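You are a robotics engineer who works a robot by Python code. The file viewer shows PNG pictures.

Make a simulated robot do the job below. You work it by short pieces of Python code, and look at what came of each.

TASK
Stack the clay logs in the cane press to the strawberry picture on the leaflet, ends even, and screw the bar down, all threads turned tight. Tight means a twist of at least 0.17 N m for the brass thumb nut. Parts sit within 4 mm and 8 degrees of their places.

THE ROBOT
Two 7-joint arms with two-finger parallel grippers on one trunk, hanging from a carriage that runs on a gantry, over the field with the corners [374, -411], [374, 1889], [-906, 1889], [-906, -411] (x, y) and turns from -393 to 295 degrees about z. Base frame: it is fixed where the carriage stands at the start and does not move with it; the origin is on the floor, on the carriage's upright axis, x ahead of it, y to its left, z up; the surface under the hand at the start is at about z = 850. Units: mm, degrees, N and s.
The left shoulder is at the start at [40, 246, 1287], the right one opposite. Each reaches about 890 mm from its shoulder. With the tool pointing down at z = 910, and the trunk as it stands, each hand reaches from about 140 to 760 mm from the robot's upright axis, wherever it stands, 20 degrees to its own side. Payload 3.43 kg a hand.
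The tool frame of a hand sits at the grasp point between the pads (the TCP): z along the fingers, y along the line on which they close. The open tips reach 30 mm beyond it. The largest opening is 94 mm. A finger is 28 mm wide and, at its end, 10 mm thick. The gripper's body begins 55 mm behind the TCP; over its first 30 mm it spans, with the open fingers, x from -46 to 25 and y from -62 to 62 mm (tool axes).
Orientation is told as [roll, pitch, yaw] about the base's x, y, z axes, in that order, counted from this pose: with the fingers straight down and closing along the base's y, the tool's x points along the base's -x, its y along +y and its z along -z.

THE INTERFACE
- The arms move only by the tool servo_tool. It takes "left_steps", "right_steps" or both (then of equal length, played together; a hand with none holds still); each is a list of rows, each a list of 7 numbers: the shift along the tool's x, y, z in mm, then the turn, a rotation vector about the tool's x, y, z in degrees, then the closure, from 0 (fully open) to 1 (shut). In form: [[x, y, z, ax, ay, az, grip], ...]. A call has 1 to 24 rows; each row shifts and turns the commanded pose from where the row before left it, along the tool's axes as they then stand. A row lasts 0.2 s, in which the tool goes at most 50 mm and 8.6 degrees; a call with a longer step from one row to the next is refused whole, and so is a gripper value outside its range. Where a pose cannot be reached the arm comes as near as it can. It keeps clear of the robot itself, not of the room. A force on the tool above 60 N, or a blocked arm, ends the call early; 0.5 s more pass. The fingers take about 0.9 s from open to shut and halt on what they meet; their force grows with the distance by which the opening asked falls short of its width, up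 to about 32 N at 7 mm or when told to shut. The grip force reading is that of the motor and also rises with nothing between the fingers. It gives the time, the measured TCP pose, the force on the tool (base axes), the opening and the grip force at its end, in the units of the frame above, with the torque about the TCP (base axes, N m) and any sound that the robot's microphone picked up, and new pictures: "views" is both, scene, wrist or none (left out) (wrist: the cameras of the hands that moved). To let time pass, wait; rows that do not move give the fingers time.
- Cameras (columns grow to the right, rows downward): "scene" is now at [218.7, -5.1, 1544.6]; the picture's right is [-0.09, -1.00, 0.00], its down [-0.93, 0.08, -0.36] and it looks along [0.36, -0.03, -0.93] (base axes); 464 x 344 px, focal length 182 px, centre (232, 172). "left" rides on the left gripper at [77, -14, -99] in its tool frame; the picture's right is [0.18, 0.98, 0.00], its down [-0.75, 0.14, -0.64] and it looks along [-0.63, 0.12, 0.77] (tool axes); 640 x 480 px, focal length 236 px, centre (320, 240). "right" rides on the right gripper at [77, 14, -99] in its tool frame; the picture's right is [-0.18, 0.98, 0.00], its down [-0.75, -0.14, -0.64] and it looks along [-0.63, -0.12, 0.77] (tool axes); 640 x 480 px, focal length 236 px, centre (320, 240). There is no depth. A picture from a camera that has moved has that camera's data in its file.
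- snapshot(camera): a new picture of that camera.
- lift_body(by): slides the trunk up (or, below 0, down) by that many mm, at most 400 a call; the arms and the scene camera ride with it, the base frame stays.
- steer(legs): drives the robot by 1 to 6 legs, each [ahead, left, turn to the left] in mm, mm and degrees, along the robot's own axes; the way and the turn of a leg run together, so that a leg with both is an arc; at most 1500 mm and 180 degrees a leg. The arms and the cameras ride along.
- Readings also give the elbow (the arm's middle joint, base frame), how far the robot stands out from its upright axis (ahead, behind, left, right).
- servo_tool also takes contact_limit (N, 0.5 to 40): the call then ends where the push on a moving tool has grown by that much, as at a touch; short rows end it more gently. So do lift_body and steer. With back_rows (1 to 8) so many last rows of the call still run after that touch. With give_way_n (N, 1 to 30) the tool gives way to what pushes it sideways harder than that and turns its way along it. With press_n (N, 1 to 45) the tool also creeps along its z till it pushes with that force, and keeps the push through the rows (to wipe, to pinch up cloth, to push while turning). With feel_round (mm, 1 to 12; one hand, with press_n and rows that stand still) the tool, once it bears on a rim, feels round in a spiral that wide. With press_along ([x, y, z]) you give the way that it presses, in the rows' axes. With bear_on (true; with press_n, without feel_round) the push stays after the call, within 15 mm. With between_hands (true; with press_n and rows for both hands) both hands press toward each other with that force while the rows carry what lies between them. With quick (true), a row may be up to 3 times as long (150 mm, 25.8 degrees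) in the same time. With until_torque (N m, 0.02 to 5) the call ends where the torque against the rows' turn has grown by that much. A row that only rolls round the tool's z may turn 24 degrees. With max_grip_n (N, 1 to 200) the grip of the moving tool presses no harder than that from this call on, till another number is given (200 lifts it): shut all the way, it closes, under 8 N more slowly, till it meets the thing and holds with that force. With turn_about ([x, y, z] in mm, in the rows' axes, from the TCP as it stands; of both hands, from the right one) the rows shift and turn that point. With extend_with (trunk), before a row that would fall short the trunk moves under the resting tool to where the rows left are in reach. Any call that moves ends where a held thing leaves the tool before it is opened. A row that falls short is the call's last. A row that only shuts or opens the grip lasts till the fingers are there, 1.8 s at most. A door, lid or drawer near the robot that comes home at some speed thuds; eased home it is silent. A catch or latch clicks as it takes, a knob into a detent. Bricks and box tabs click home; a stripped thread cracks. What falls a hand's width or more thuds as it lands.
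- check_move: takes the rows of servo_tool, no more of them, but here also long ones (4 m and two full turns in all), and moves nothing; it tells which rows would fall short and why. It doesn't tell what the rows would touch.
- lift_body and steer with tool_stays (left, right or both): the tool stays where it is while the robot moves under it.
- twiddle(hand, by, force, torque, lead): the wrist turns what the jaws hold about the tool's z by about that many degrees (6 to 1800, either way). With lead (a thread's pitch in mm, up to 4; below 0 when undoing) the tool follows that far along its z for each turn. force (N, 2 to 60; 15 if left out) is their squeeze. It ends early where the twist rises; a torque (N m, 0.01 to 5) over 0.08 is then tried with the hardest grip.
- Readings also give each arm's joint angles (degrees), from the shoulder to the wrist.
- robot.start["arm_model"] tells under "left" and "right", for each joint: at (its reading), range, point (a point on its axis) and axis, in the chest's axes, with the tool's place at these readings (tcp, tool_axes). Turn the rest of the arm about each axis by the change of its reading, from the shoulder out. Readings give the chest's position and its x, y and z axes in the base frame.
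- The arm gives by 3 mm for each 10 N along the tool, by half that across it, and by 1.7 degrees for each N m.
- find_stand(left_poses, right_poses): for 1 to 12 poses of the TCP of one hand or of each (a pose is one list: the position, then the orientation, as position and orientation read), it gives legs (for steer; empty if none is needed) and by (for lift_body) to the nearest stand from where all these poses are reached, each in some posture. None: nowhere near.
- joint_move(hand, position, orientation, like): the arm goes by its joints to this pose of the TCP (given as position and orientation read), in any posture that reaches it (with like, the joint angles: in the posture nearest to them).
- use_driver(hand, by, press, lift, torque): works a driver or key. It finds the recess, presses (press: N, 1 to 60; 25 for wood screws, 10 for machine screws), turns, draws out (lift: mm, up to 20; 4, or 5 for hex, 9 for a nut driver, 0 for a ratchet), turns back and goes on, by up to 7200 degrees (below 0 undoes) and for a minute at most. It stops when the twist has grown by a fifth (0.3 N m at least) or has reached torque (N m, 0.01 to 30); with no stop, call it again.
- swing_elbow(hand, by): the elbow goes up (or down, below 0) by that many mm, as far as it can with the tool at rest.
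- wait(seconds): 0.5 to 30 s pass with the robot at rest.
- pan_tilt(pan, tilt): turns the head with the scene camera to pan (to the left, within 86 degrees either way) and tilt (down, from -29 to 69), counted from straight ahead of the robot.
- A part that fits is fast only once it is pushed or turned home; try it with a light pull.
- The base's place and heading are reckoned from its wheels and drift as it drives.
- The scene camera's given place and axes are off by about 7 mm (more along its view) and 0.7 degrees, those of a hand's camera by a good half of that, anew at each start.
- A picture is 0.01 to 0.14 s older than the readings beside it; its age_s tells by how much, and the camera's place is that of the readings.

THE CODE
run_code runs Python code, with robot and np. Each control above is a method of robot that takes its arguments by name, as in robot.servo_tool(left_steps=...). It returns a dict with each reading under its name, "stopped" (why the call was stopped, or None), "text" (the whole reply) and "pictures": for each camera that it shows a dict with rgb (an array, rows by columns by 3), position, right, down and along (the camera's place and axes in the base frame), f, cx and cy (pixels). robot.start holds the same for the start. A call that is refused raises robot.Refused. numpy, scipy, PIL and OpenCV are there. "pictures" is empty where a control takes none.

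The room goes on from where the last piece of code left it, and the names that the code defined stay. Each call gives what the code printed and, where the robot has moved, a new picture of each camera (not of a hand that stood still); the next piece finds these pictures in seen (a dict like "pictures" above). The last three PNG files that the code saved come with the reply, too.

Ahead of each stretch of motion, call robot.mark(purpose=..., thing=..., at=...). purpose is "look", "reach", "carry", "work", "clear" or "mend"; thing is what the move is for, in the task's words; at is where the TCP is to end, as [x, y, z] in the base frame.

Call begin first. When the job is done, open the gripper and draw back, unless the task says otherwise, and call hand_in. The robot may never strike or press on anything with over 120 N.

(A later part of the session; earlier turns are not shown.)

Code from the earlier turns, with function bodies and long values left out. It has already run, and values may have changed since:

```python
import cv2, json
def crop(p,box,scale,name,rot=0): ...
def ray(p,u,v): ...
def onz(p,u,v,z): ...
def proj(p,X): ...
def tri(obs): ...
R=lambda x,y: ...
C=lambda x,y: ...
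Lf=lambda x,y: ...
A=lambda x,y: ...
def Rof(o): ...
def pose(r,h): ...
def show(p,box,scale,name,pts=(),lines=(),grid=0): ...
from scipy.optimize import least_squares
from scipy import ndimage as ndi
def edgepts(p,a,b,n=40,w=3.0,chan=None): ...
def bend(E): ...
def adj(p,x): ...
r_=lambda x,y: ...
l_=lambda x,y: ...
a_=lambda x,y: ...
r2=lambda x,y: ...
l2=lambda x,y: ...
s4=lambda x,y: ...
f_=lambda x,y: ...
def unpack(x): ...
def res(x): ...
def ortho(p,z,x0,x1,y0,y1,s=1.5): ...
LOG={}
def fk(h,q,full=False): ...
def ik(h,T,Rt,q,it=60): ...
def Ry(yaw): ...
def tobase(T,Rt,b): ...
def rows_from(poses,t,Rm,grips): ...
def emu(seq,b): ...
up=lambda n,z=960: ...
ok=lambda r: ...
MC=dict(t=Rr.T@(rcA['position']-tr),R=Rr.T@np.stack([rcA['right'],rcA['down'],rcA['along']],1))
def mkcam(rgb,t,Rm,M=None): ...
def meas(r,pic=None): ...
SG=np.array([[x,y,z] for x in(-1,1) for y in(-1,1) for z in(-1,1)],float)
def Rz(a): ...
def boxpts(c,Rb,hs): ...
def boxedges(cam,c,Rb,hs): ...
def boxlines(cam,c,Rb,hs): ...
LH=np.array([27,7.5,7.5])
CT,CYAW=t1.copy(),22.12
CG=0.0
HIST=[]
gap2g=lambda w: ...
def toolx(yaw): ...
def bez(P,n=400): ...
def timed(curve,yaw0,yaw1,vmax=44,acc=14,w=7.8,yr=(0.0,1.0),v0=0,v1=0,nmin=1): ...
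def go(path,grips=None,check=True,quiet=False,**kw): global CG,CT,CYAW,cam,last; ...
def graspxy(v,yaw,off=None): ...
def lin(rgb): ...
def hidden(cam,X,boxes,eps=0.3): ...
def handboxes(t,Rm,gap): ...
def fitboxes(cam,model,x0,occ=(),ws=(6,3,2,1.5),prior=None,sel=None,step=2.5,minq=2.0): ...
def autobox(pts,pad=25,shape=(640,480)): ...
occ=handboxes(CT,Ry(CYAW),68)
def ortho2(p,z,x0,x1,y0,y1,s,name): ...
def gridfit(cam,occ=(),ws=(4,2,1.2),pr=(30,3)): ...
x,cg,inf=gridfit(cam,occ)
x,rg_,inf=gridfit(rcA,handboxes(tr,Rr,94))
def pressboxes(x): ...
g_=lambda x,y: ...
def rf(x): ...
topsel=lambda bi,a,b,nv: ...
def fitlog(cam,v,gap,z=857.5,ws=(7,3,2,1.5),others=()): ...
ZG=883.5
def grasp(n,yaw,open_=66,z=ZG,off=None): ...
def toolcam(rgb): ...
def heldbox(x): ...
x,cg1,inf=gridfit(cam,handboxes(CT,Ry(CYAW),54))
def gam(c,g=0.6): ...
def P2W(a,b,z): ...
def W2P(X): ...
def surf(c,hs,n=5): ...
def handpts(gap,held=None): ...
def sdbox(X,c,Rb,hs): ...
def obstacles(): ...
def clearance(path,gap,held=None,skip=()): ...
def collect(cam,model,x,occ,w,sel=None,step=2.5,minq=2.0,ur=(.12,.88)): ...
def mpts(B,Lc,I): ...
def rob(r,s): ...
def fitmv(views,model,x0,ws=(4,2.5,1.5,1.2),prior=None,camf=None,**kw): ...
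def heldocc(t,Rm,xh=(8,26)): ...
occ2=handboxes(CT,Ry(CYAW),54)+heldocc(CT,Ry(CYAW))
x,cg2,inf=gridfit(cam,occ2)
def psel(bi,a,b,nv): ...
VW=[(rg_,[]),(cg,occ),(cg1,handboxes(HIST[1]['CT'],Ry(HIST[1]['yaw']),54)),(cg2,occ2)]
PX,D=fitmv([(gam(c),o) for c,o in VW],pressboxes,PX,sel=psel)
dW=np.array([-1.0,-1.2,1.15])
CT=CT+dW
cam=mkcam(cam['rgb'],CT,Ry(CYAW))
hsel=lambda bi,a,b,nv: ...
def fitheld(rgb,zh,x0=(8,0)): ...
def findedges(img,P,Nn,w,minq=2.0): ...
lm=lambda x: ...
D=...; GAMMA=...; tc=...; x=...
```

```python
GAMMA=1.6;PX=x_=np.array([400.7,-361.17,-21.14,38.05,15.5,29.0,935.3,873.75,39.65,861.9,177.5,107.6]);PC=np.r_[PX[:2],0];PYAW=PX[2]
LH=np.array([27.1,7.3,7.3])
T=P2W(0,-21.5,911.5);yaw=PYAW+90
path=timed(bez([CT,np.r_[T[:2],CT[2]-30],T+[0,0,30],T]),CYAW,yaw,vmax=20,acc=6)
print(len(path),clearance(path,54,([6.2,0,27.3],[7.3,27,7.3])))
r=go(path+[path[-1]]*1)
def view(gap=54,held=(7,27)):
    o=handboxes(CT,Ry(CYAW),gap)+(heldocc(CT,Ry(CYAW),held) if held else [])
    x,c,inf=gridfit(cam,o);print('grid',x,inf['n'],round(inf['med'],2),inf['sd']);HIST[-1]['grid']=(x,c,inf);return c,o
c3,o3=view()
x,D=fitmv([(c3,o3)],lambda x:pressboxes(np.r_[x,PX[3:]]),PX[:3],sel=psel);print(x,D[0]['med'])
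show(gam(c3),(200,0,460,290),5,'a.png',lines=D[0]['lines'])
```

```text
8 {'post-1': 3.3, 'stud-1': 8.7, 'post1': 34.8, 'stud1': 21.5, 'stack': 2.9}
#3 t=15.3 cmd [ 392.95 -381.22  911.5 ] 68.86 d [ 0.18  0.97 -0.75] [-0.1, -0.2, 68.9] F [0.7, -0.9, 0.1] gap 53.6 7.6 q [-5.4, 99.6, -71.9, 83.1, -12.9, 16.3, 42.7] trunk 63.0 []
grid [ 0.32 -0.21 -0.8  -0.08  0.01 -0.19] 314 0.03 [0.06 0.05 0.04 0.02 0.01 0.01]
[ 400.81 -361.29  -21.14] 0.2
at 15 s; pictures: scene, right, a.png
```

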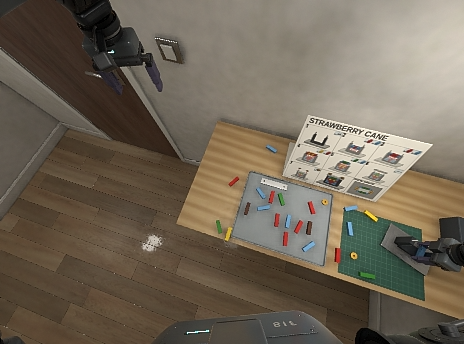

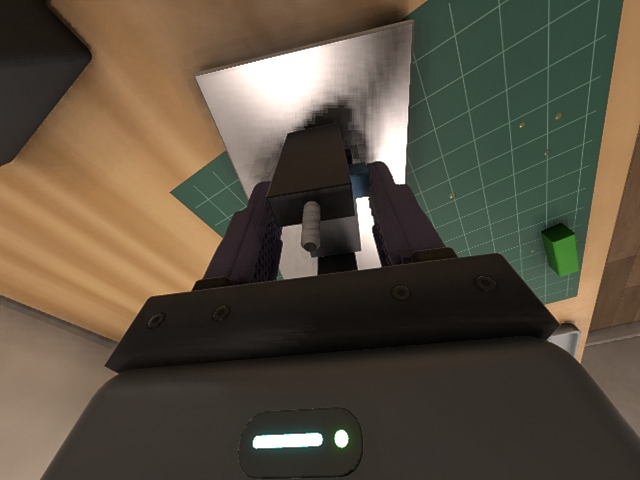

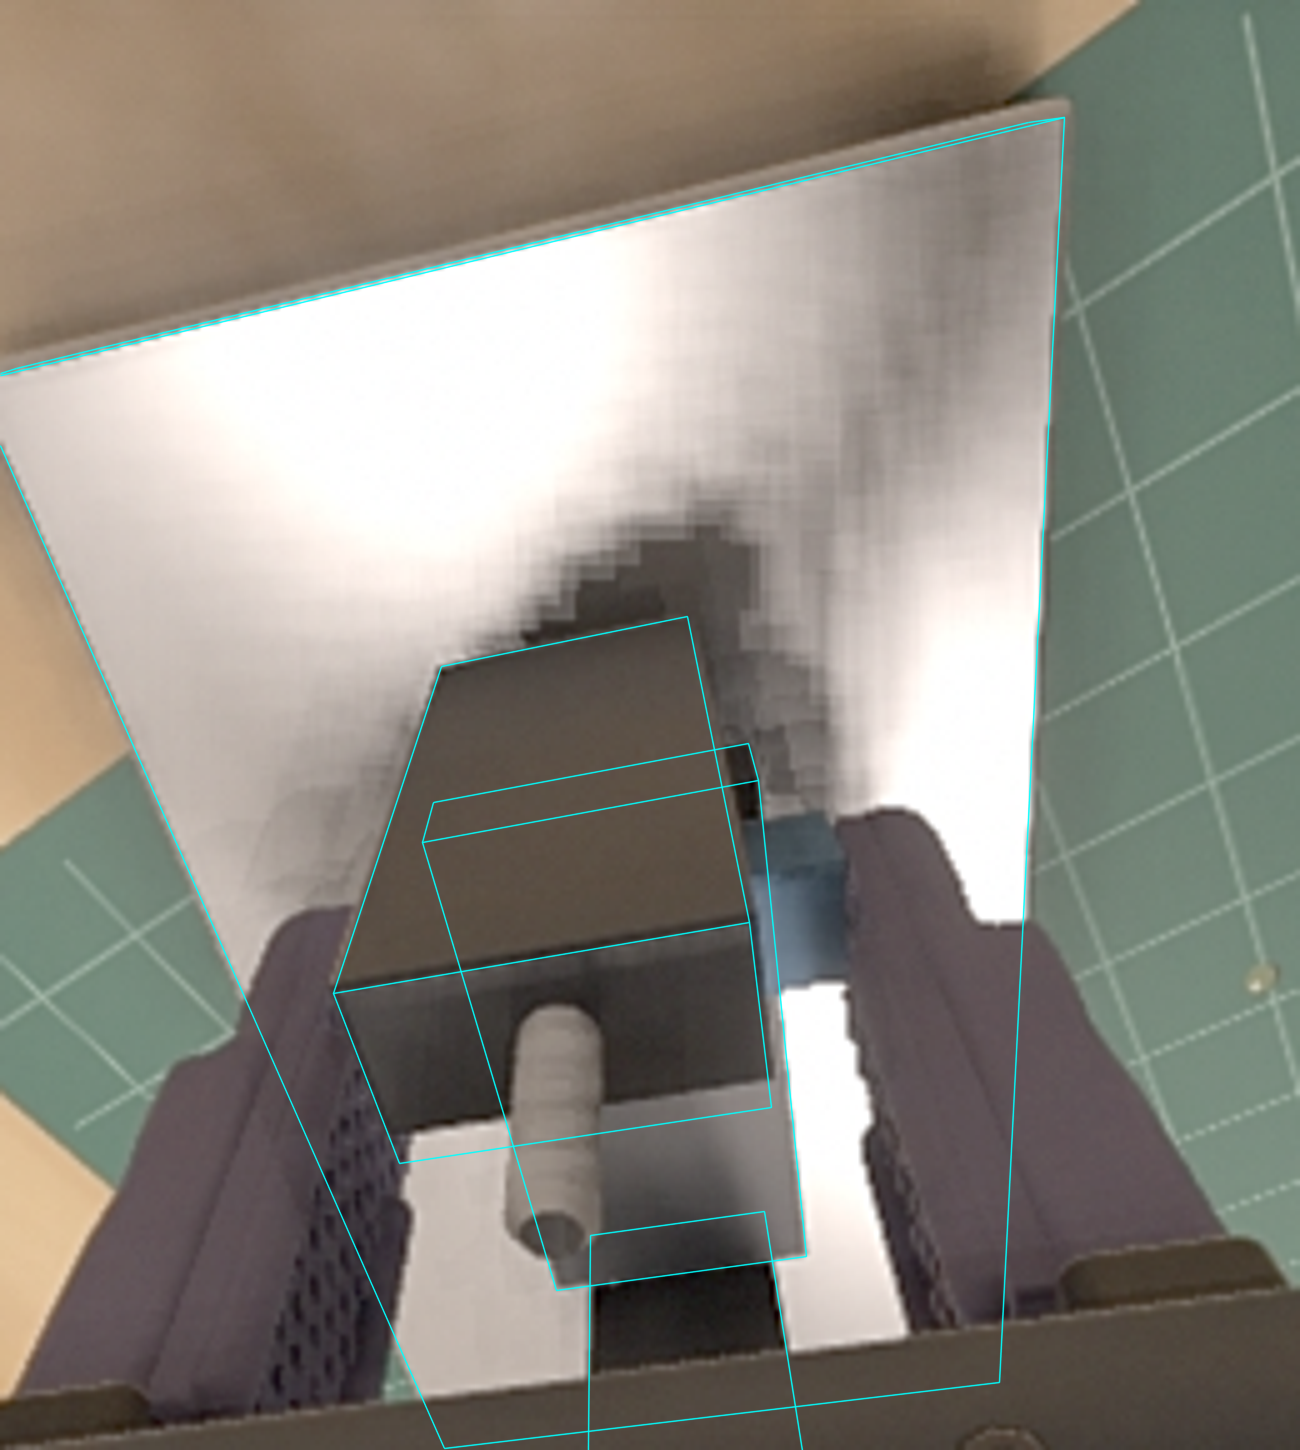

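```python
def toolof(c):
    Rt=np.stack([c['right'],c['down'],c['along']],1)@MC['R'].T
    return c['position']-Rt@MC['t'],Rt
def heldP(c,xh):
    t,Rt=toolof(c);X=W2P(t+Rt@np.array([xh[0],0,xh[1]]));ax=Rz(PYAW).T@Rt@Rz(xh[2] if len(xh)>2 else 0)@[0,-1,0]
    return X,float(np.degrees(np.arctan2(ax[1],ax[0]))),float(np.degrees(np.arcsin(ax[2])))
def FP(r): return Rz(PYAW).T@np.array(r['right_ft_force'])
X,a,tl_=heldP(c3,(6.2,27.3,0.1));print(X,a,tl_)
d=np.array([0,-38.05+7.3,873.75+7.3])-X;print(d)
T=CT+Rz(PYAW)@d
pth=[(CT+Rz(PYAW)@(d*np.array([f,f,g])),CYAW-a*f) for f,g in((.4,.25),(.75,.5),(.95,.7),(1,.9),(1,1),(1,1),(1,1),(1,1))]
r=go(pth);print(FP(r),r['right_moment'])
c4,o4=view();print(heldP(c4,(6.2,27.3,0.1)))
show(gam(c4),(320,140,400,230),12,'a.png')
```

```text
[  0.48 -27.62 883.5 ] 0.054460716206204886 0.12892230546825323
[-0.48 -3.13 -2.45]
#4 t=17.0 cmd [ 391.37 -383.97  909.05] 68.81 d [ 0.23  1.13 -1.17] [-0.1, -0.1, 68.9] F [-0.2, 0.2, 0.2] gap 53.6 7.2 q [-5.6, 99.3, -72.2, 82.6, -12.4, 16.5, 42.6] trunk 63.0 []
[-0.26  0.11  0.2 ] [0.01, -0.04, 0.01]
grid [ 0.21  0.13 -0.32 -0.08  0.01 -0.24] 307 0.03 [0.06 0.05 0.05 0.02 0.01 0.01]
(array([ -0.21, -30.46, 881.53]), 0.03338420805137734, 0.15719766101789068)
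at 17 s; pictures: scene, a.png
```

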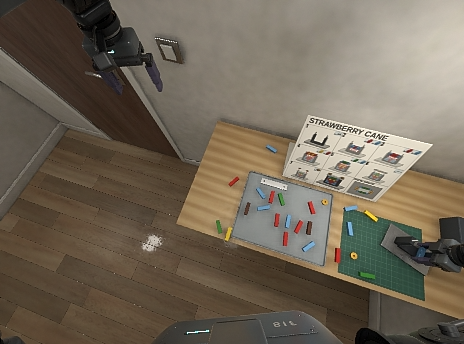

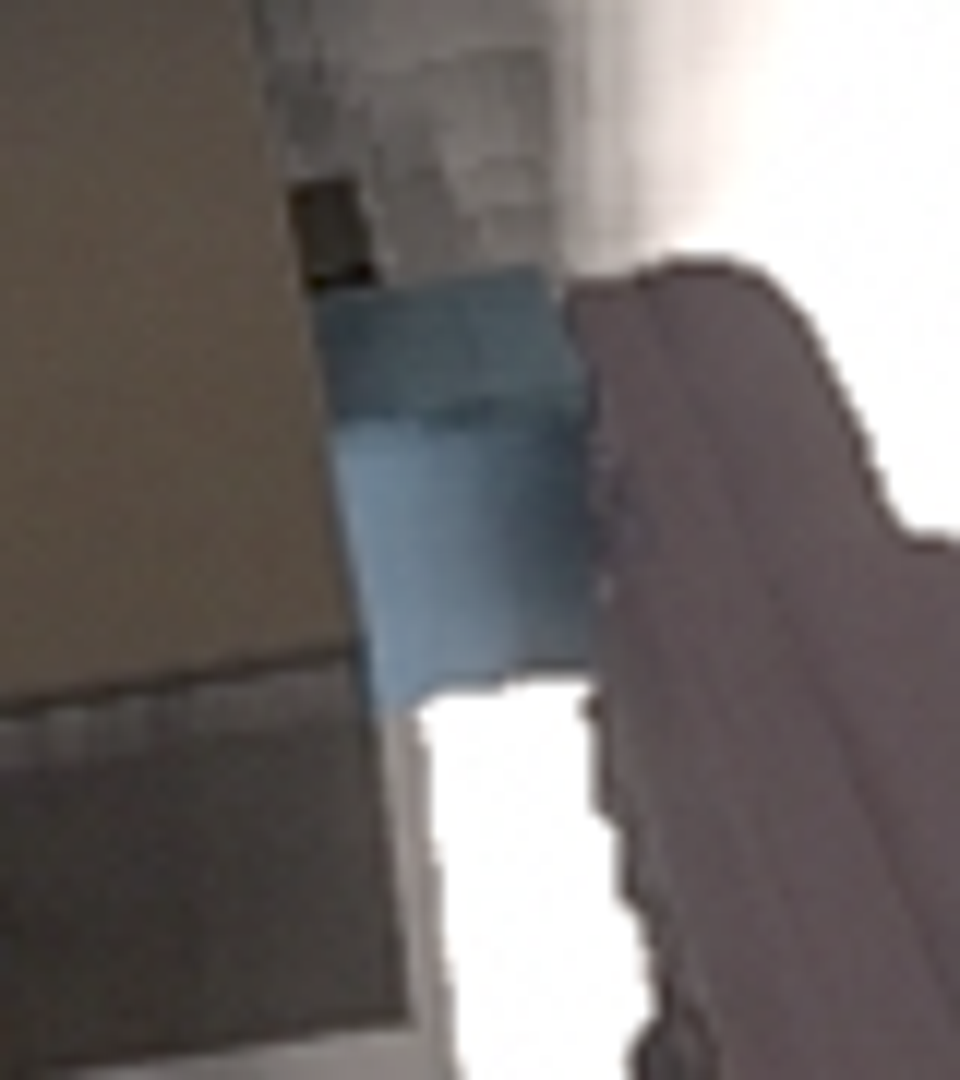

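```python
def nudge(d,prof=((.5,.3),(1,.7),(1,1),(1,1),(1,1),(1,1)),dy=0,**kw):
    d=np.array(d,float)
    r=go([(CT+Rz(PYAW)@(d*np.array([f,f,g])),CYAW+dy*f) for f,g in prof],**kw);print('Fpress',FP(r),r['right_moment']);return r
r=nudge([0.1,-0.8,-0.9])
c5,o5=view();print(heldP(c5,(6.2,27.3,0.1)))
show(gam(c5),(320,140,400,230),12,'a.png')
```

```text
#5 t=18.6 cmd [ 391.17 -384.75  908.15] 68.81 d [ 0.58  1.61 -0.44] [-0.2, -0.2, 68.9] F [1.6, 1.0, 0.1] gap 53.6 7.7 q [-5.6, 99.3, -72.2, 82.5, -12.2, 16.6, 42.6] trunk 63.0 []
Fpress [1.13 1.51 0.1 ] [-0.02, -0.04, 0.02]
grid [ 0.47  0.45  0.24 -0.17  0.03 -0.29] 298 0.03 [0.07 0.05 0.05 0.02 0.01 0.01]
(array([  0.04, -30.7 , 881.28]), 0.08114136666559525, 0.19358261145528438)
at 19 s; pictures: scene, a.png
```

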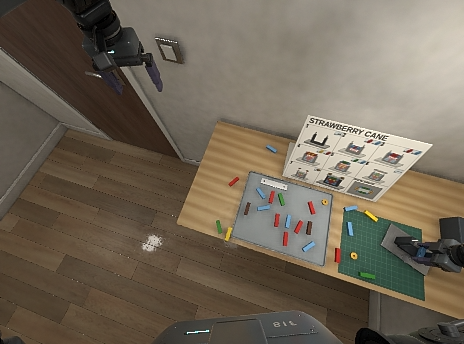

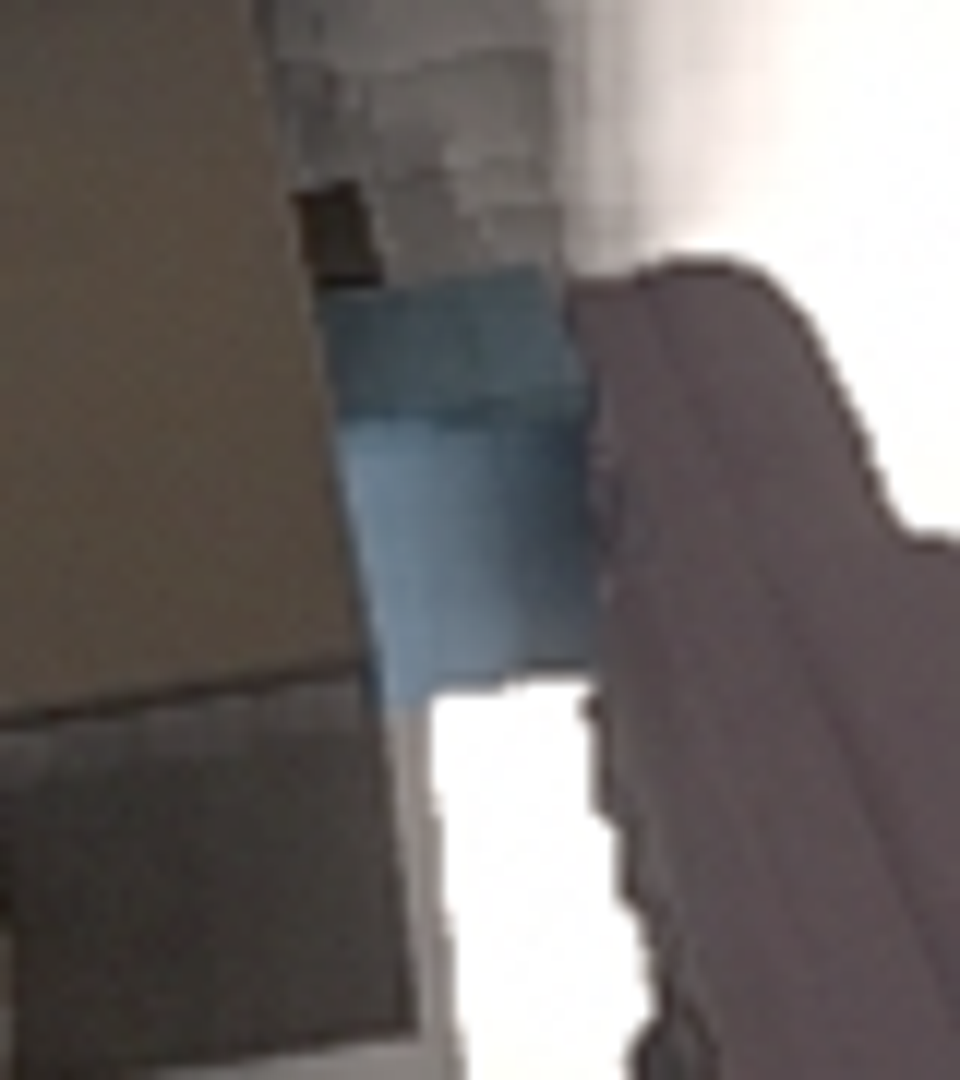

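```python
LOG['B2']=np.array([409.6,-133.9,12.7]);LOG['Y1']=np.array([489.6,-214.35,63.6]);del LOG['B3']
OFF=8.8;HZ=928.
COL=dict(B='blue',R='red',Y='yellow',G='green')
def pickyaw(n):
    y=LOG[n][2]+90
    return y
def leavepath(T,yaw,via=None,ztop=1010):
    up_=max(ztop-CT[2],10)
    P=[CT,CT+[0,0,up_*1.1],CT+[0,0,up_*1.35]+0.15*(T-CT)*[1,1,0]]+([] if via is None else [np.array(via,float)])+[T+[0,0,95]+0.12*(CT-T)*[1,1,0],T]
    return timed(bez(P),CYAW,yaw,yr=(.3,.95))
def release_to(n,yaw=None,via=None,open_=64,thing=None,T=None):
    yaw=pickyaw(n) if yaw is None else yaw
    if T is None: T=graspxy(LOG[n],yaw)+[0,0,HZ]
    path=leavepath(T,yaw,via);cl=clearance(path,open_,skip=('stack',));print(len(path),cl)
    assert min(list(cl.values())+[99])>3.5,cl
    c=robot.check_move(right_steps=rows_from([(p,Ry(y)) for p,y in path],CT,Ry(CYAW),CG));assert ok(c),c['text']
    robot.mark(purpose='clear',thing='clay log in the cane press',at=(CT+[0,0,90]).tolist())
    go([(CT,CYAW)],gap2g(open_),check=False,quiet=True)
    robot.mark(purpose='reach',thing=thing or COL[n[0]]+' clay log',at=[float(T[0]),float(T[1]),884.])
    return go(path,check=False)
def looklog(n,gap=64,name='a.png',z=857.3):
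    o=handboxes(CT,Ry(CYAW),gap)
    oth=[(np.r_[v[:2],z],Rz(v[2]),LH) for k,v in LOG.items() if k!=n]
    m=lambda x:[(np.r_[x[:2],z],Rz(x[2]),LH)]
    # coarse start from colour
    v=LOG[n].copy();best=None
    img=ndi.gaussian_filter(lin(cam['rgb']),(.7,.7,0))
    for dx in(0,-3,3):
        for dy in(0,-3,3):
            try: x,D=fitmv([(cam,o)],m,v+[dx,dy,0],sel=lambda bi,a,b,nv:1.0 if (a[2]>0 and b[2]>0) else 0.3,ws=(5,2.5),step=3)
            except Exception as e: continue
            s=((np.abs(D[0]['r'])<.8)*D[0]['W']**2).sum()
            if best is None or s>best[0]+1e-6: best=(s,x)
    x,D=fitmv([(cam,o)],m,best[1],sel=lambda bi,a,b,nv:1.0 if (a[2]>0 and b[2]>0) else 0.2,ws=(2,1.5),step=1.2)
    x2,D2=fitmv([(cam,o)],lambda x:[(np.r_[x[:2],z],Rz(x[2]),np.array([x[3]/2,x[4]/2,7.3]))],np.r_[x,54.2,14.6],sel=lambda bi,a,b,nv:1.0 if (a[2]>0 and b[2]>0) else 0,ws=(2,1.5),step=1.2)
    print(n,'map',v,'seen',x,D[0]['n'],D[0]['med'],'size',x2[3:]);LOG[n]=x
    yaw=x[2]+90+180*round((CYAW-x[2]-90)/180);T=graspxy(x,yaw)+[0,0,ZG];ln=list(D[0]['lines'])
    for s in(-1,1):
        q=proj(cam,np.array([T+Ry(yaw)@[a,s*(gap/2+b),19.] for a,b in((-14,0),(14,0),(14,10),(-14,10))]));ln+=[(q[i],q[(i+1)%4]) for i in range(4)]
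    show(gam(cam,.8),(220,80,420,240),4.5,name,lines=ln)
    return yaw
r=release_to('B2');yaw=looklog('B2')
c6,o6=view(64,None)
```

```text
12 {'post-1': 15.5, 'stud-1': 9.8, 'post1': 35.5, 'stud1': 24.4}
#7 t=22.2 cmd [ 407.67 -125.32  928.  ] 102.7 d [ 1.58  0.95 -1.97] [0.0, 0.1, 102.6] F [-0.2, -0.5, 0.0] gap 63.4 0.0 q [-14.9, 95.2, -36.6, 116.1, -40.0, -15.4, 27.5] trunk 63.0 []
B2 map [ 409.6 -133.9   12.7] seen [ 408.56 -133.87   12.68] 238 0.18 size [54.19 14.67]
grid [ 0.65 -0.08 -0.73  0.06 -0.06  0.02] 389 0.04 [0.05 0.1  0.03 0.03 0.01 0.01]
at 22 s; pictures: scene, right, a.png
```

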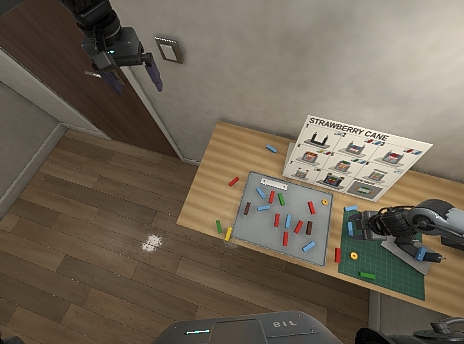

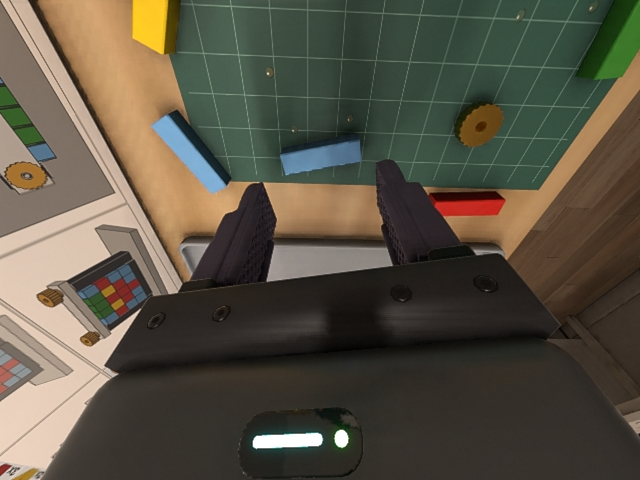

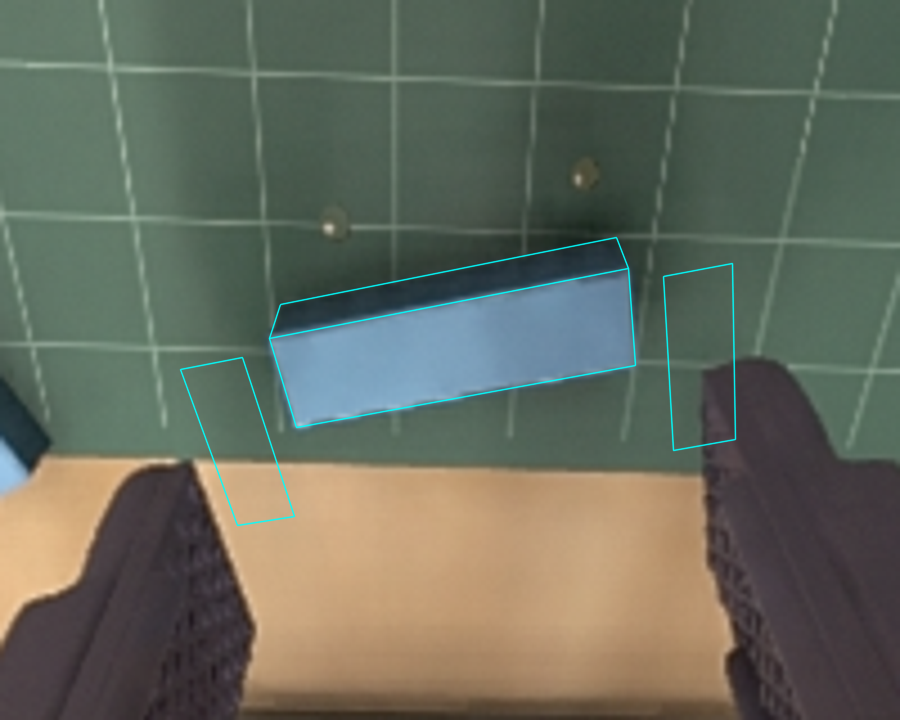

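```python
ZG=884.5
def fitheld(rgb,zh,x0=(8.5,0),occ=(),name=None,ws=(3,2,1.3)):
    tc=toolcam(rgb)
    x,D=fitmv([(tc,list(occ))],lambda x:[(np.array([x[0],0,zh]),Rz(90+x[1]),LH)],x0,sel=lambda bi,a,b,nv:(1.0 if a[2]<0 else 0.5) if a[0]!=b[0] else 0,step=1.2,ws=ws,minq=1.2)
    if name: show(gam(tc),(250,145,400,225),7,name,lines=D[0]['lines'])
    return np.array([x[0],zh,x[1]]),D[0]
def grasp(n,yaw,open_=64,z=None,off=None):
    z=ZG if z is None else z
    T=graspxy(LOG[n],yaw,off)+[0,0,z]
    path=timed(bez([CT,np.r_[T[:2],CT[2]-(CT[2]-z)*.3],T+[0,0,(CT[2]-z)*.4],T]),CYAW,yaw,vmax=20,acc=7,yr=(0,.6))
    g=gap2g(open_)
    return go(path+[path[-1]]*2,[g]*(len(path)+1)+[1.0],max_grip_n=8)
r=grasp('B2',yaw)
c7,o7=view();zh=toolof(c7)[0][2]-857.3
XH,d=fitheld(cam['rgb'],zh,name='a.png');print(XH,d['med'])
```

```text
#8 t=24.6 cmd [ 406.63 -125.29  884.5 ] 102.68 d [ 1.42 -0.22 -1.52] [0.0, 0.1, 102.6] F [-0.1, -0.5, -0.9] gap 53.6 6.2 q [-14.7, 86.3, -36.3, 109.5, -41.5, -18.5, 21.5] trunk 63.0 []
grid [ 0.76 -0.   -0.34  0.07 -0.03  0.06] 339 0.05 [0.03 0.06 0.02 0.02 0.01 0.01]
[ 9.33 26.77  0.3 ] 0.33
at 25 s; pictures: scene, right, a.png
```

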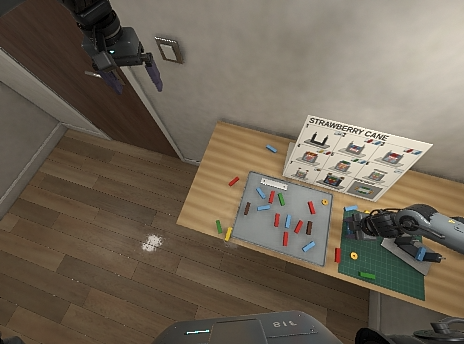

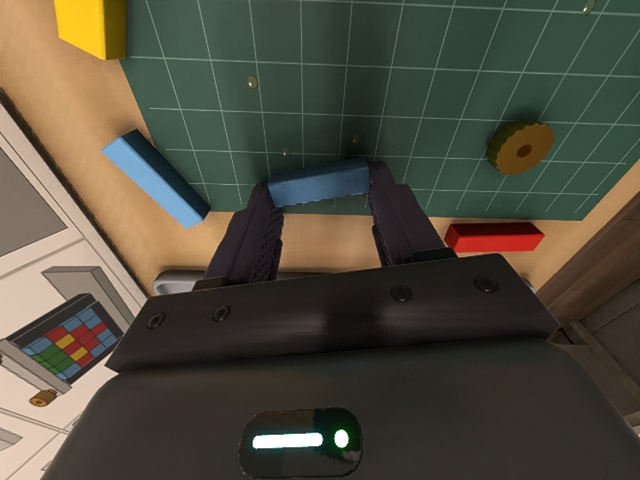

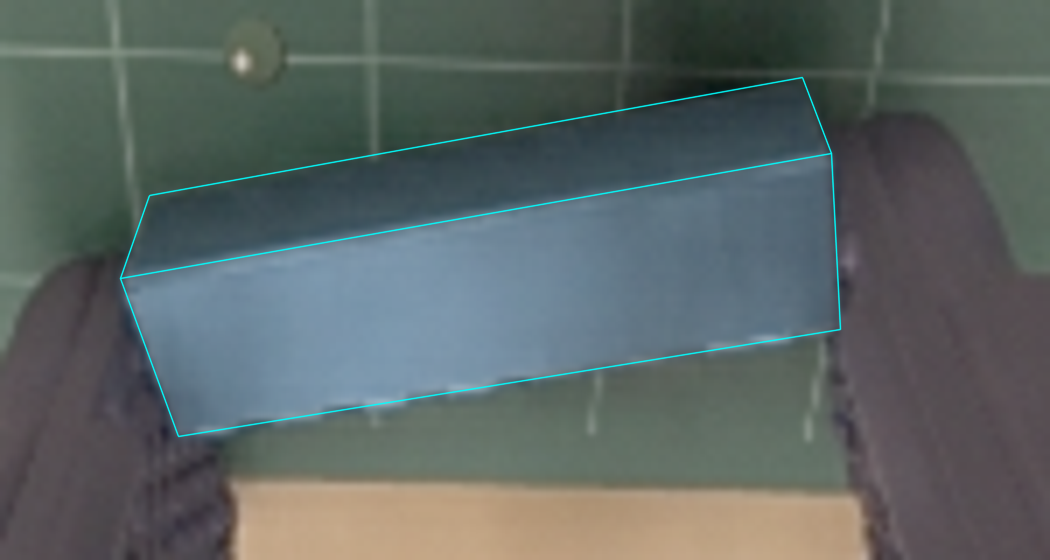

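```python
del LOG['B2']
W_=14.7;H_=14.7
PLACED=[np.array([0,-30.7,873.75+7.3,0])]
def slot(row,k): return np.array([0,-38.05+7.3+k*W_,873.75+7.3+row*H_])
def carrypath(T,yaw,via=None):
    P=[CT,CT+[0,0,90],CT+[0,0,150]+0.2*(T-CT)*[1,1,0]]+([] if via is None else [np.array(via,float)])+[np.r_[T[:2],1075]+0.1*(CT-T)*[1,1,0],np.r_[T[:2],1030],T]
    return timed(bez(P),CYAW,yaw,yr=(.1,.8))
def carry(n,row,k,side=4.0,hz=None,via=None):
    s=slot(row,k);hz=965 if hz is None else hz
    T=P2W(0,s[1]+side+XH[0],hz);yaw=PYAW+90
    path=carrypath(T,yaw,via);cl=clearance(path,54,([XH[0],0,XH[1]],[7.3,27,7.3]));print(len(path),cl)
    assert min(list(cl.values())+[99])>2.5,cl
    robot.mark(purpose='carry',thing=COL[n[0]]+' clay log',at=P2W(0,s[1]+XH[0],s[2]+XH[1]).tolist())
    return go(path)
def pressocc(): return pressboxes(PX)[:2]+[(P2W(0,s*46,945),Rz(PYAW),np.array([3.5,3.5,10.5])) for s in(-1,1)]
def plbox(p): return (P2W(*p[:3]),Rz(PYAW+p[3]),LH)
def lookpress(name='a.png',held=True,gap=54):
    global XH
    c,o=view(gap,XH[:2] if held else None);ln=[]
    t,Rt=toolof(c)
    if held:
        oc=[(Rt.T@(b[0]-t),Rt.T@b[1],b[2]+.8) for b in pressocc()]
        XH,d=fitheld(cam['rgb'],XH[1],(XH[0],XH[2]),oc,ws=(2.5,2,1.3));ln+=d['lines'];print('held',XH,d['n'],d['med'],'in press',heldP(c,XH))
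    if PLACED:
        p=PLACED[-1]
        try:
            x,D=fitmv([(c,o+[(b[0],b[1],b[2]+.6) for b in pressocc()]+[plbox(q) for q in PLACED[:-1]])],lambda x:[plbox([x[0],x[1],p[2],x[2]])],[p[0],p[1],p[3]],sel=lambda bi,a,b,nv:1.0 if (a[2]>0 and b[2]>0 and not(a[1]==b[1]==-1)) else 0,step=1.0,ws=(2.5,1.5,1.2),prior=lambda x:(x-[p[0],p[1],p[3]])*.3,ur=(.03,.97))
            print('last placed: was',p,'seen',x,D[0]['n'],D[0]['med']);ln+=D[0]['lines']
        except Exception as e: print('last placed not seen',e)
    show(gam(c,.7),(240,60,410,280),5,name,lines=ln)
    return c
r=carry('B',0,1);c8=lookpress()
```

```text
12 {'post-1': 18.9, 'stud-1': 23.7, 'post1': 29.6, 'stud1': 35.7}
#9 t=27.5 cmd [ 399.72 -363.7   965.  ] 68.86 d [ 0.4   0.38 -0.86] [0.2, 0.2, 68.8] F [0.4, -0.6, -0.2] gap 53.6 5.9 q [-7.0, 108.8, -69.7, 92.6, -13.0, 16.2, 46.3] trunk 63.0 []
Traceback (most recent call last):
  File "code33", line 33, in <module>
    r=carry('B',0,1);c8=lookpress()
                        ~~~~~~~~~^^
  File "code33", line 20, in lookpress
    c,o=view(gap,XH[:2] if held else None);ln=[]
        ~~~~^^^^^^^^^^^^^^^^^^^^^^^^^^^^^^
  File "code28", line 9, in view
    o=handboxes(CT,Ry(CYAW),gap)+(heldocc(CT,Ry(CYAW),held) if held else [])
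                                                               ^^^^
ValueError: The truth value of an array with more than one element is ambiguous. Use a.any() or a.all()
at 27 s; pictures: scene, right
```

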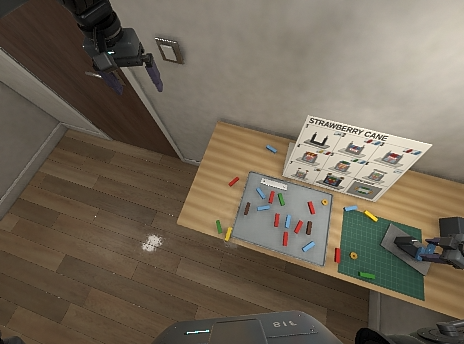

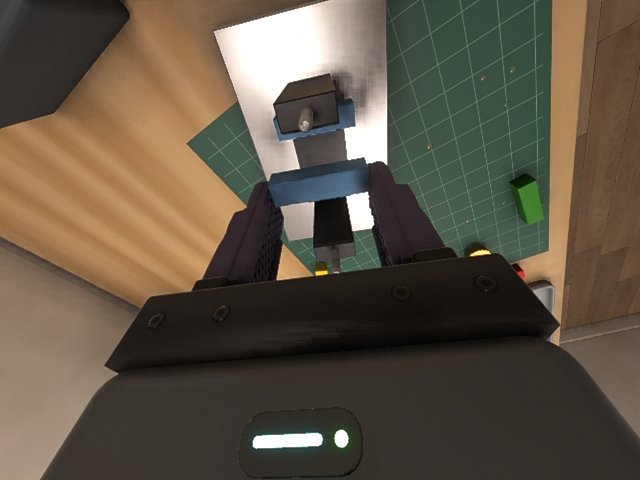

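```python
def view(gap=54,held=(7,27)):
    o=handboxes(CT,Ry(CYAW),gap)+(heldocc(CT,Ry(CYAW),held) if held is not None else [])
    x,c,inf=gridfit(cam,o);print('grid',x,inf['n'],round(inf['med'],2));HIST[-1]['grid']=(x,c,inf);return c,o
c8=lookpress()
```

```text
grid [ 1.17 -0.05 -0.38  0.21  0.15  0.05] 455 0.04
held [ 9.   26.77 -0.12] 237 0.3 in press (array([  0.65, -11.71, 937.63]), 0.17526538646867565, -0.1833743016375333)
last placed: was [  0.   -30.7  881.05   0.  ] seen [  0.03 -30.85  -0.04] 105 0.14
at 27 s; pictures: a.png
```

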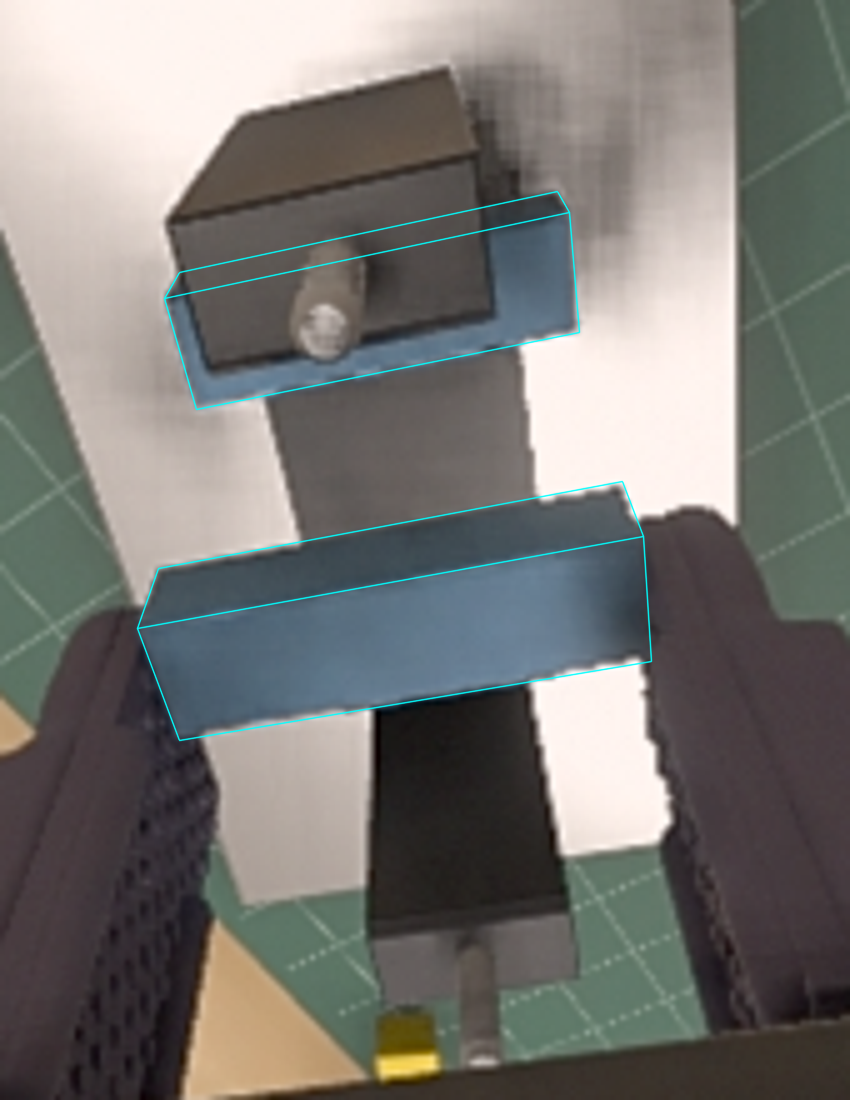

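```python
def setdown(c,tgt,ob=0.7,oz=0.5,side=2.5,**kw):
    X,a,_=heldP(c,XH);tgt=np.array(tgt,float);e=tgt+[0,-ob,-oz]-X;h=-e[2]
    cur=bez([[0,0,0],e+[0,side+ob,max(h*.45,6)],e+[0,side+ob,1.5],e+[0,side*.6+ob,1.0]])
    p1=timed(cur,CYAW,CYAW-a,vmax=16,acc=5,yr=(0,.6),v1=1.5)
    pts=[p for p,y in p1]+[e+[0,side*.25+ob*.5,.6],e+[0,.1,.2],e,e,e]
    ys=[y for p,y in p1]+[CYAW-a]*5
    r=go([(CT+Rz(PYAW)@p,y) for p,y in zip(pts,ys)],**kw)
    c2,o=view(54,XH[:2]);Xn=heldP(c2,XH);print('Fpress',FP(r),r['right_moment'],'log at',Xn,'target',tgt)
    return c2,Xn
c9,Xn=setdown(c8,[0,-30.8+W_,881.05])
show(gam(c9,.7),(250,110,410,250),6,'a.png')
```

```text
#10 t=29.9 cmd [ 397.28 -368.22  907.92] 68.68 d [0.25 1.91 0.42] [0.2, 0.2, 68.7] F [-1.2, -0.4, 0.2] gap 53.6 5.9 q [-8.1, 99.5, -67.7, 84.6, -14.6, 14.6, 43.4] trunk 63.0 []
grid [ 1.    1.06  0.59  0.24  0.22 -0.07] 315 0.03
Fpress [-0.97 -0.81  0.2 ] [0.03, 0.0, -0.03] log at (array([ -0.69, -15.88, 881.48]), 0.13868871441236574, -0.1622414336102054) target [  0.   -16.1  881.05]
at 30 s; pictures: scene, right, a.png
```

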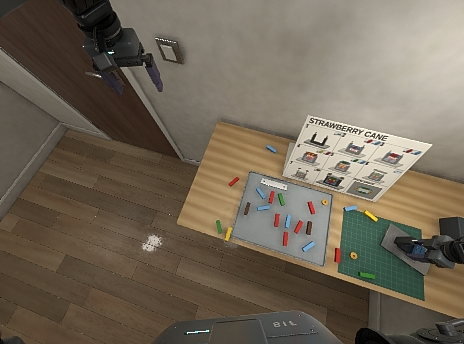

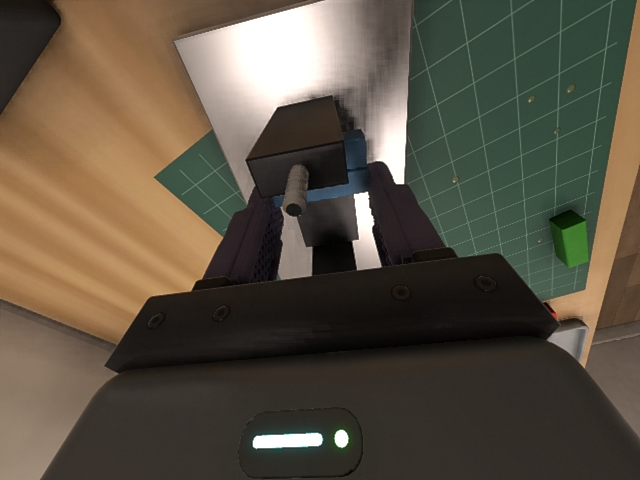

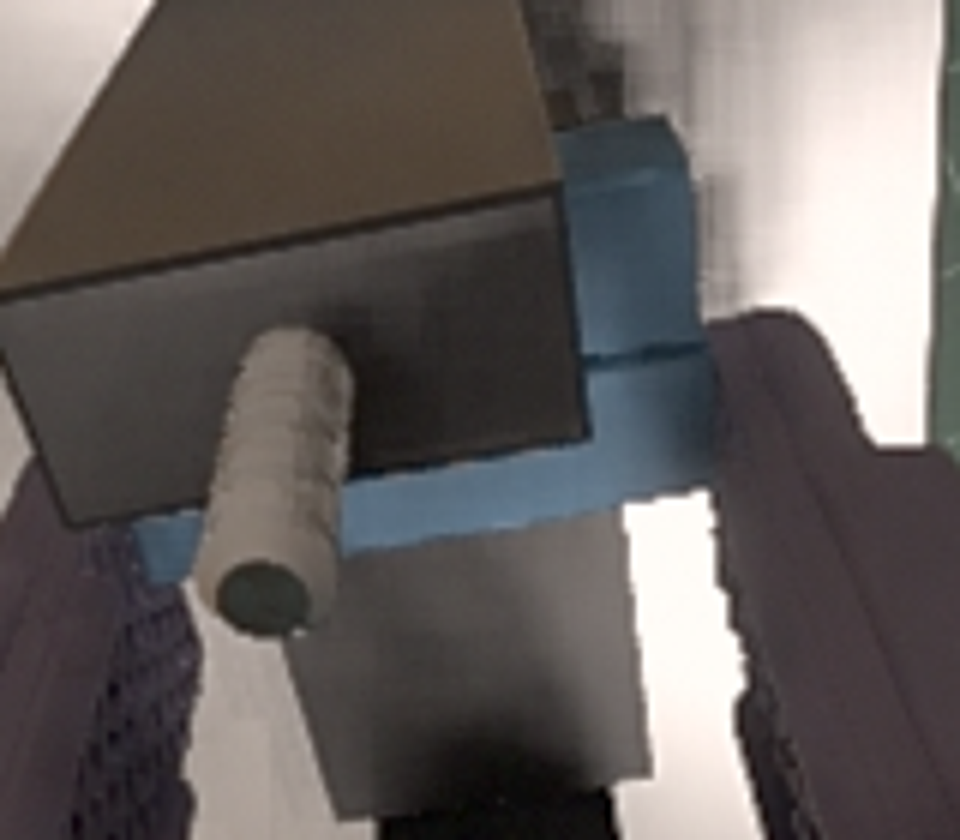

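```python
r=nudge([0.6,-0.9,-0.5]);print(r['text'][-900:])
c10,o=view(54,XH[:2]);print(heldP(c10,XH))
show(gam(c10,.7),(300,110,400,220),9,'a.png')
```

```text
#11 t=31.2 cmd [ 397.51 -369.27  907.42] 68.68 d [0.39 2.73 0.74] [0.2, 0.1, 68.8] F [-1.2, 1.3, 2.5] gap 53.6 6.0 q [-8.1, 99.4, -67.7, 84.5, -14.6, 14.7, 43.3] trunk 63.0 []
Fpress [-1.59  0.78  2.5 ] [0.02, -0.04, 0.0]
, -0.1, 0.2]
left_mean force: [-0.51, -0.09, -0.05]
left_moment: [0.01, 0.02, 0.01]
left_finger_gap: 94.1
left_finger_force: 0.0
left_joint angles: [124.3, 14.4, -127.3, 61.7, -83.6, 41.7, 128.4]
left_elbow: [204.0, 644.8, 1578.6]
right_position: [397.6, -366.3, 908.1]
right_orientation: [0.2, 0.1, 68.8]
right_ft_force: [-1.2, 1.3, 2.5]
right_mean force: [-0.76, 2.28, 2.84]
right_moment: [0.02, -0.04, 0.0]
right_finger_gap: 53.6
right_finger_force: 6.0
right_joint angles: [-8.1, 99.4, -67.7, 84.5, -14.6, 14.7, 43.3]
right_elbow: [290.9, -281.9, 1431.0]
right joints allow a turn about the tool's z of: [130.0, -230.0]
trunk travel left (down, up): [-718.0, 63.0]
robot x, y, heading: [15.8, 237.3, 22.2]
stands out: [661.0, 94.0, 391.0, 774.0]
chest position: [17.0, 238.5, 1407.6]
chest axes: [[0.9261, 0.3772, 0.0001], [-0.3772, 0.9261, 0.0], [0.0, -0.0001, 1.0]]
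head pan, tilt: [-4.9, 68.8]
grid [ 1.1   1.69  0.88  0.17  0.24 -0.09] 308 0.03
(array([ -0.23, -16.  , 881.34]), 0.15980150120150785, -0.15137763839079485)
at 31 s; pictures: scene, a.png
```

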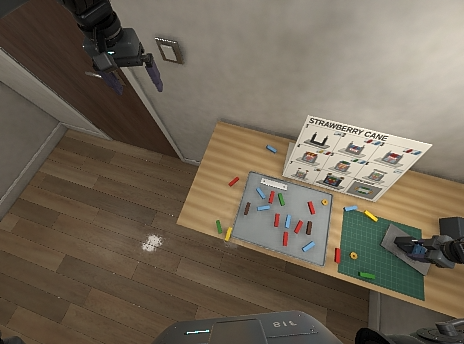

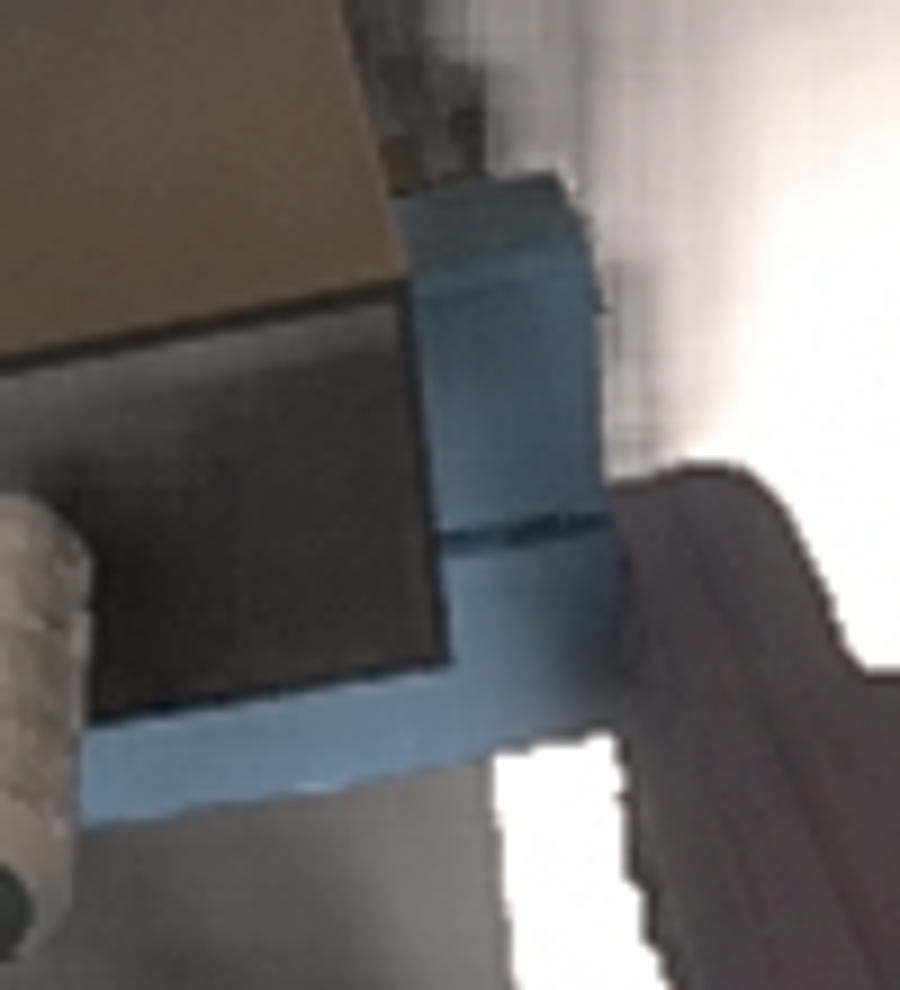

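```python
def FP(r): return Rz(PYAW).T@np.array(r.get('right_mean force',r['right_ft_force']))
for i in(4,5,10,11): print(i,FP(HIST[i]['r']),HIST[i]['r'].get('left_mean force'))
PLACED.append(np.array([-0.2,-16.0,881.05,0.15]))
r=release_to('R1');yaw=looklog('R1')
```

```text
4 [-0.23 -0.18 -0.53] [0.08, 0.22, 0.0]
5 [-0.35  0.85 -0.03] [-0.03, 0.16, 0.1]
10 [-0.36 -0.06 -0.53] [-0.04, 0.13, 0.12]
11 [-1.53  1.85  2.84] [-0.51, -0.09, -0.05]
13 {'post-1': 21.6, 'stud-1': 12.2, 'post1': 25.0, 'stud1': 10.6}
#13 t=35.1 cmd [288.9  -88.61 928.  ] 91.44 d [ 1.75  0.39 -0.22] [-0.2, 0.0, 91.6] F [0.0, 0.0, -0.1] gap 63.5 0.1 q [-10.1, 97.0, -58.0, 132.1, -25.6, -32.0, 38.7] trunk 63.0 []
R1 map [289.12 -97.4    1.44] seen [289.67 -96.91   3.06] 239 0.19 size [53.88 14.66]
at 35 s; pictures: scene, right, a.png
```

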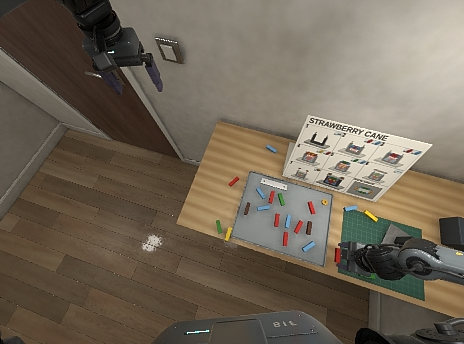

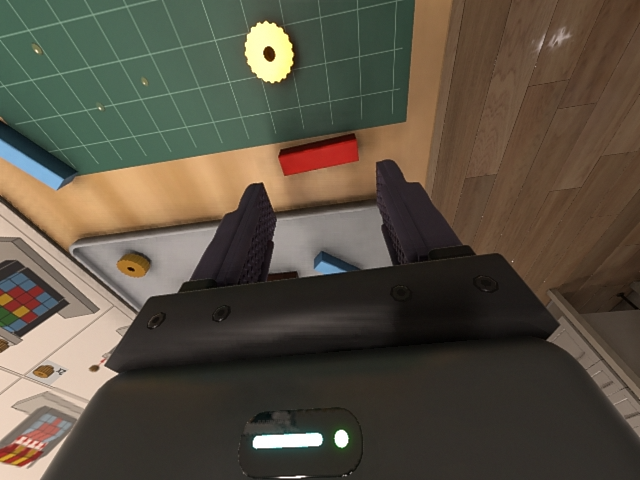

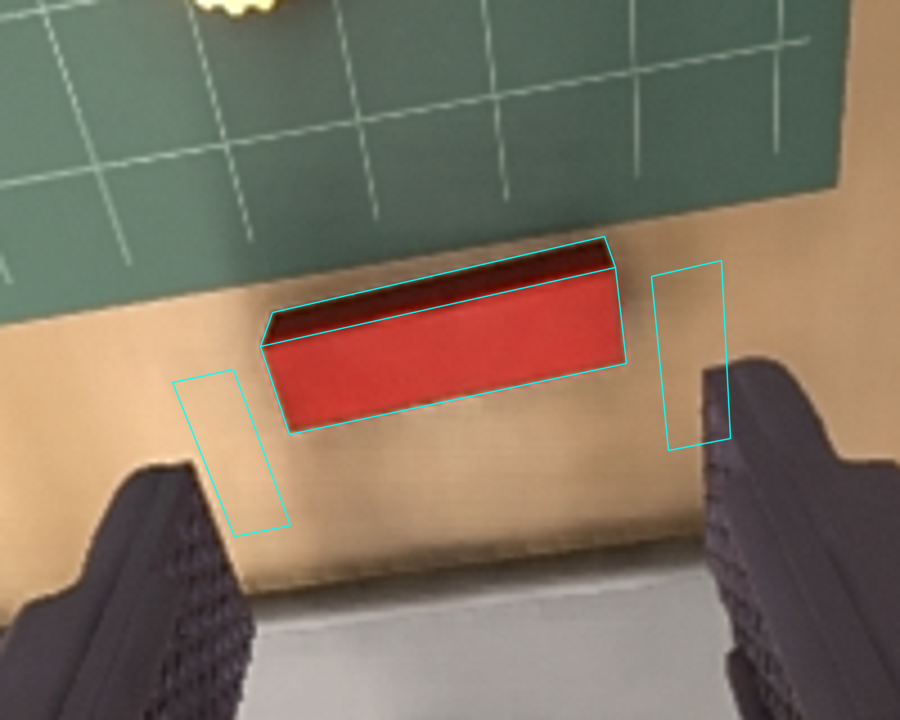

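```python
def pick(n,yaw,usegrid=False,open_=64,off=None,z=None):
    global XH
    r=grasp(n,yaw,open_,z,off)
    assert 52<r['right_finger_gap']<55.5 and r['right_finger_force']>4 and not r['stopped'],'grip?'
    zh=CT[2]-0.35-857.3
    if usegrid:
        c,o=view();zh=toolof(c)[0][2]-857.3
    XH,d=fitheld(cam['rgb'],zh,(OFF if off is None else off,0));print('in hand',XH,d['med'])
    HIST[-1]['picked']=(n,LOG.pop(n))
pick('R1',yaw,True)
r=carry('R',0,2);cp=lookpress()
```

```text
#14 t=37.7 cmd [289.2  -88.12 884.5 ] 93.06 d [-0.09  0.04 -0.42] [-0.2, 0.0, 92.9] F [-0.1, 0.2, 0.1] gap 53.5 8.9 q [-11.0, 89.3, -58.5, 124.9, -24.6, -33.1, 32.9] trunk 63.0 []
grid [-0.49 -0.37 -0.41 -0.01 -0.14 -0.1 ] 210 0.03
in hand [ 8.81 26.8  -0.22] 0.22
13 {'post-1': 33.6, 'stud-1': 38.4, 'post1': 17.6, 'stud1': 25.7}
#15 t=40.7 cmd [ 404.83 -350.48  965.  ] 68.86 d [ 0.55  0.96 -1.78] [0.0, 0.2, 68.7] F [-0.3, -0.6, -0.2] gap 53.5 9.1 q [-7.4, 109.2, -67.9, 94.6, -14.0, 14.3, 47.1] trunk 63.0 []
grid [ 0.34  0.78 -0.37  0.19 -0.03 -0.2 ] 490 0.04
held [ 8.64 26.8  -0.21] 236 0.29 in press (array([  0.14,   3.24, 937.62]), 0.33786647003600456, 0.11593753775939546)
last placed: was [ -0.2  -16.   881.05   0.15] seen [ -0.03 -15.93   0.09] 123 0.11
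at 41 s; pictures: scene, right, a.png
```

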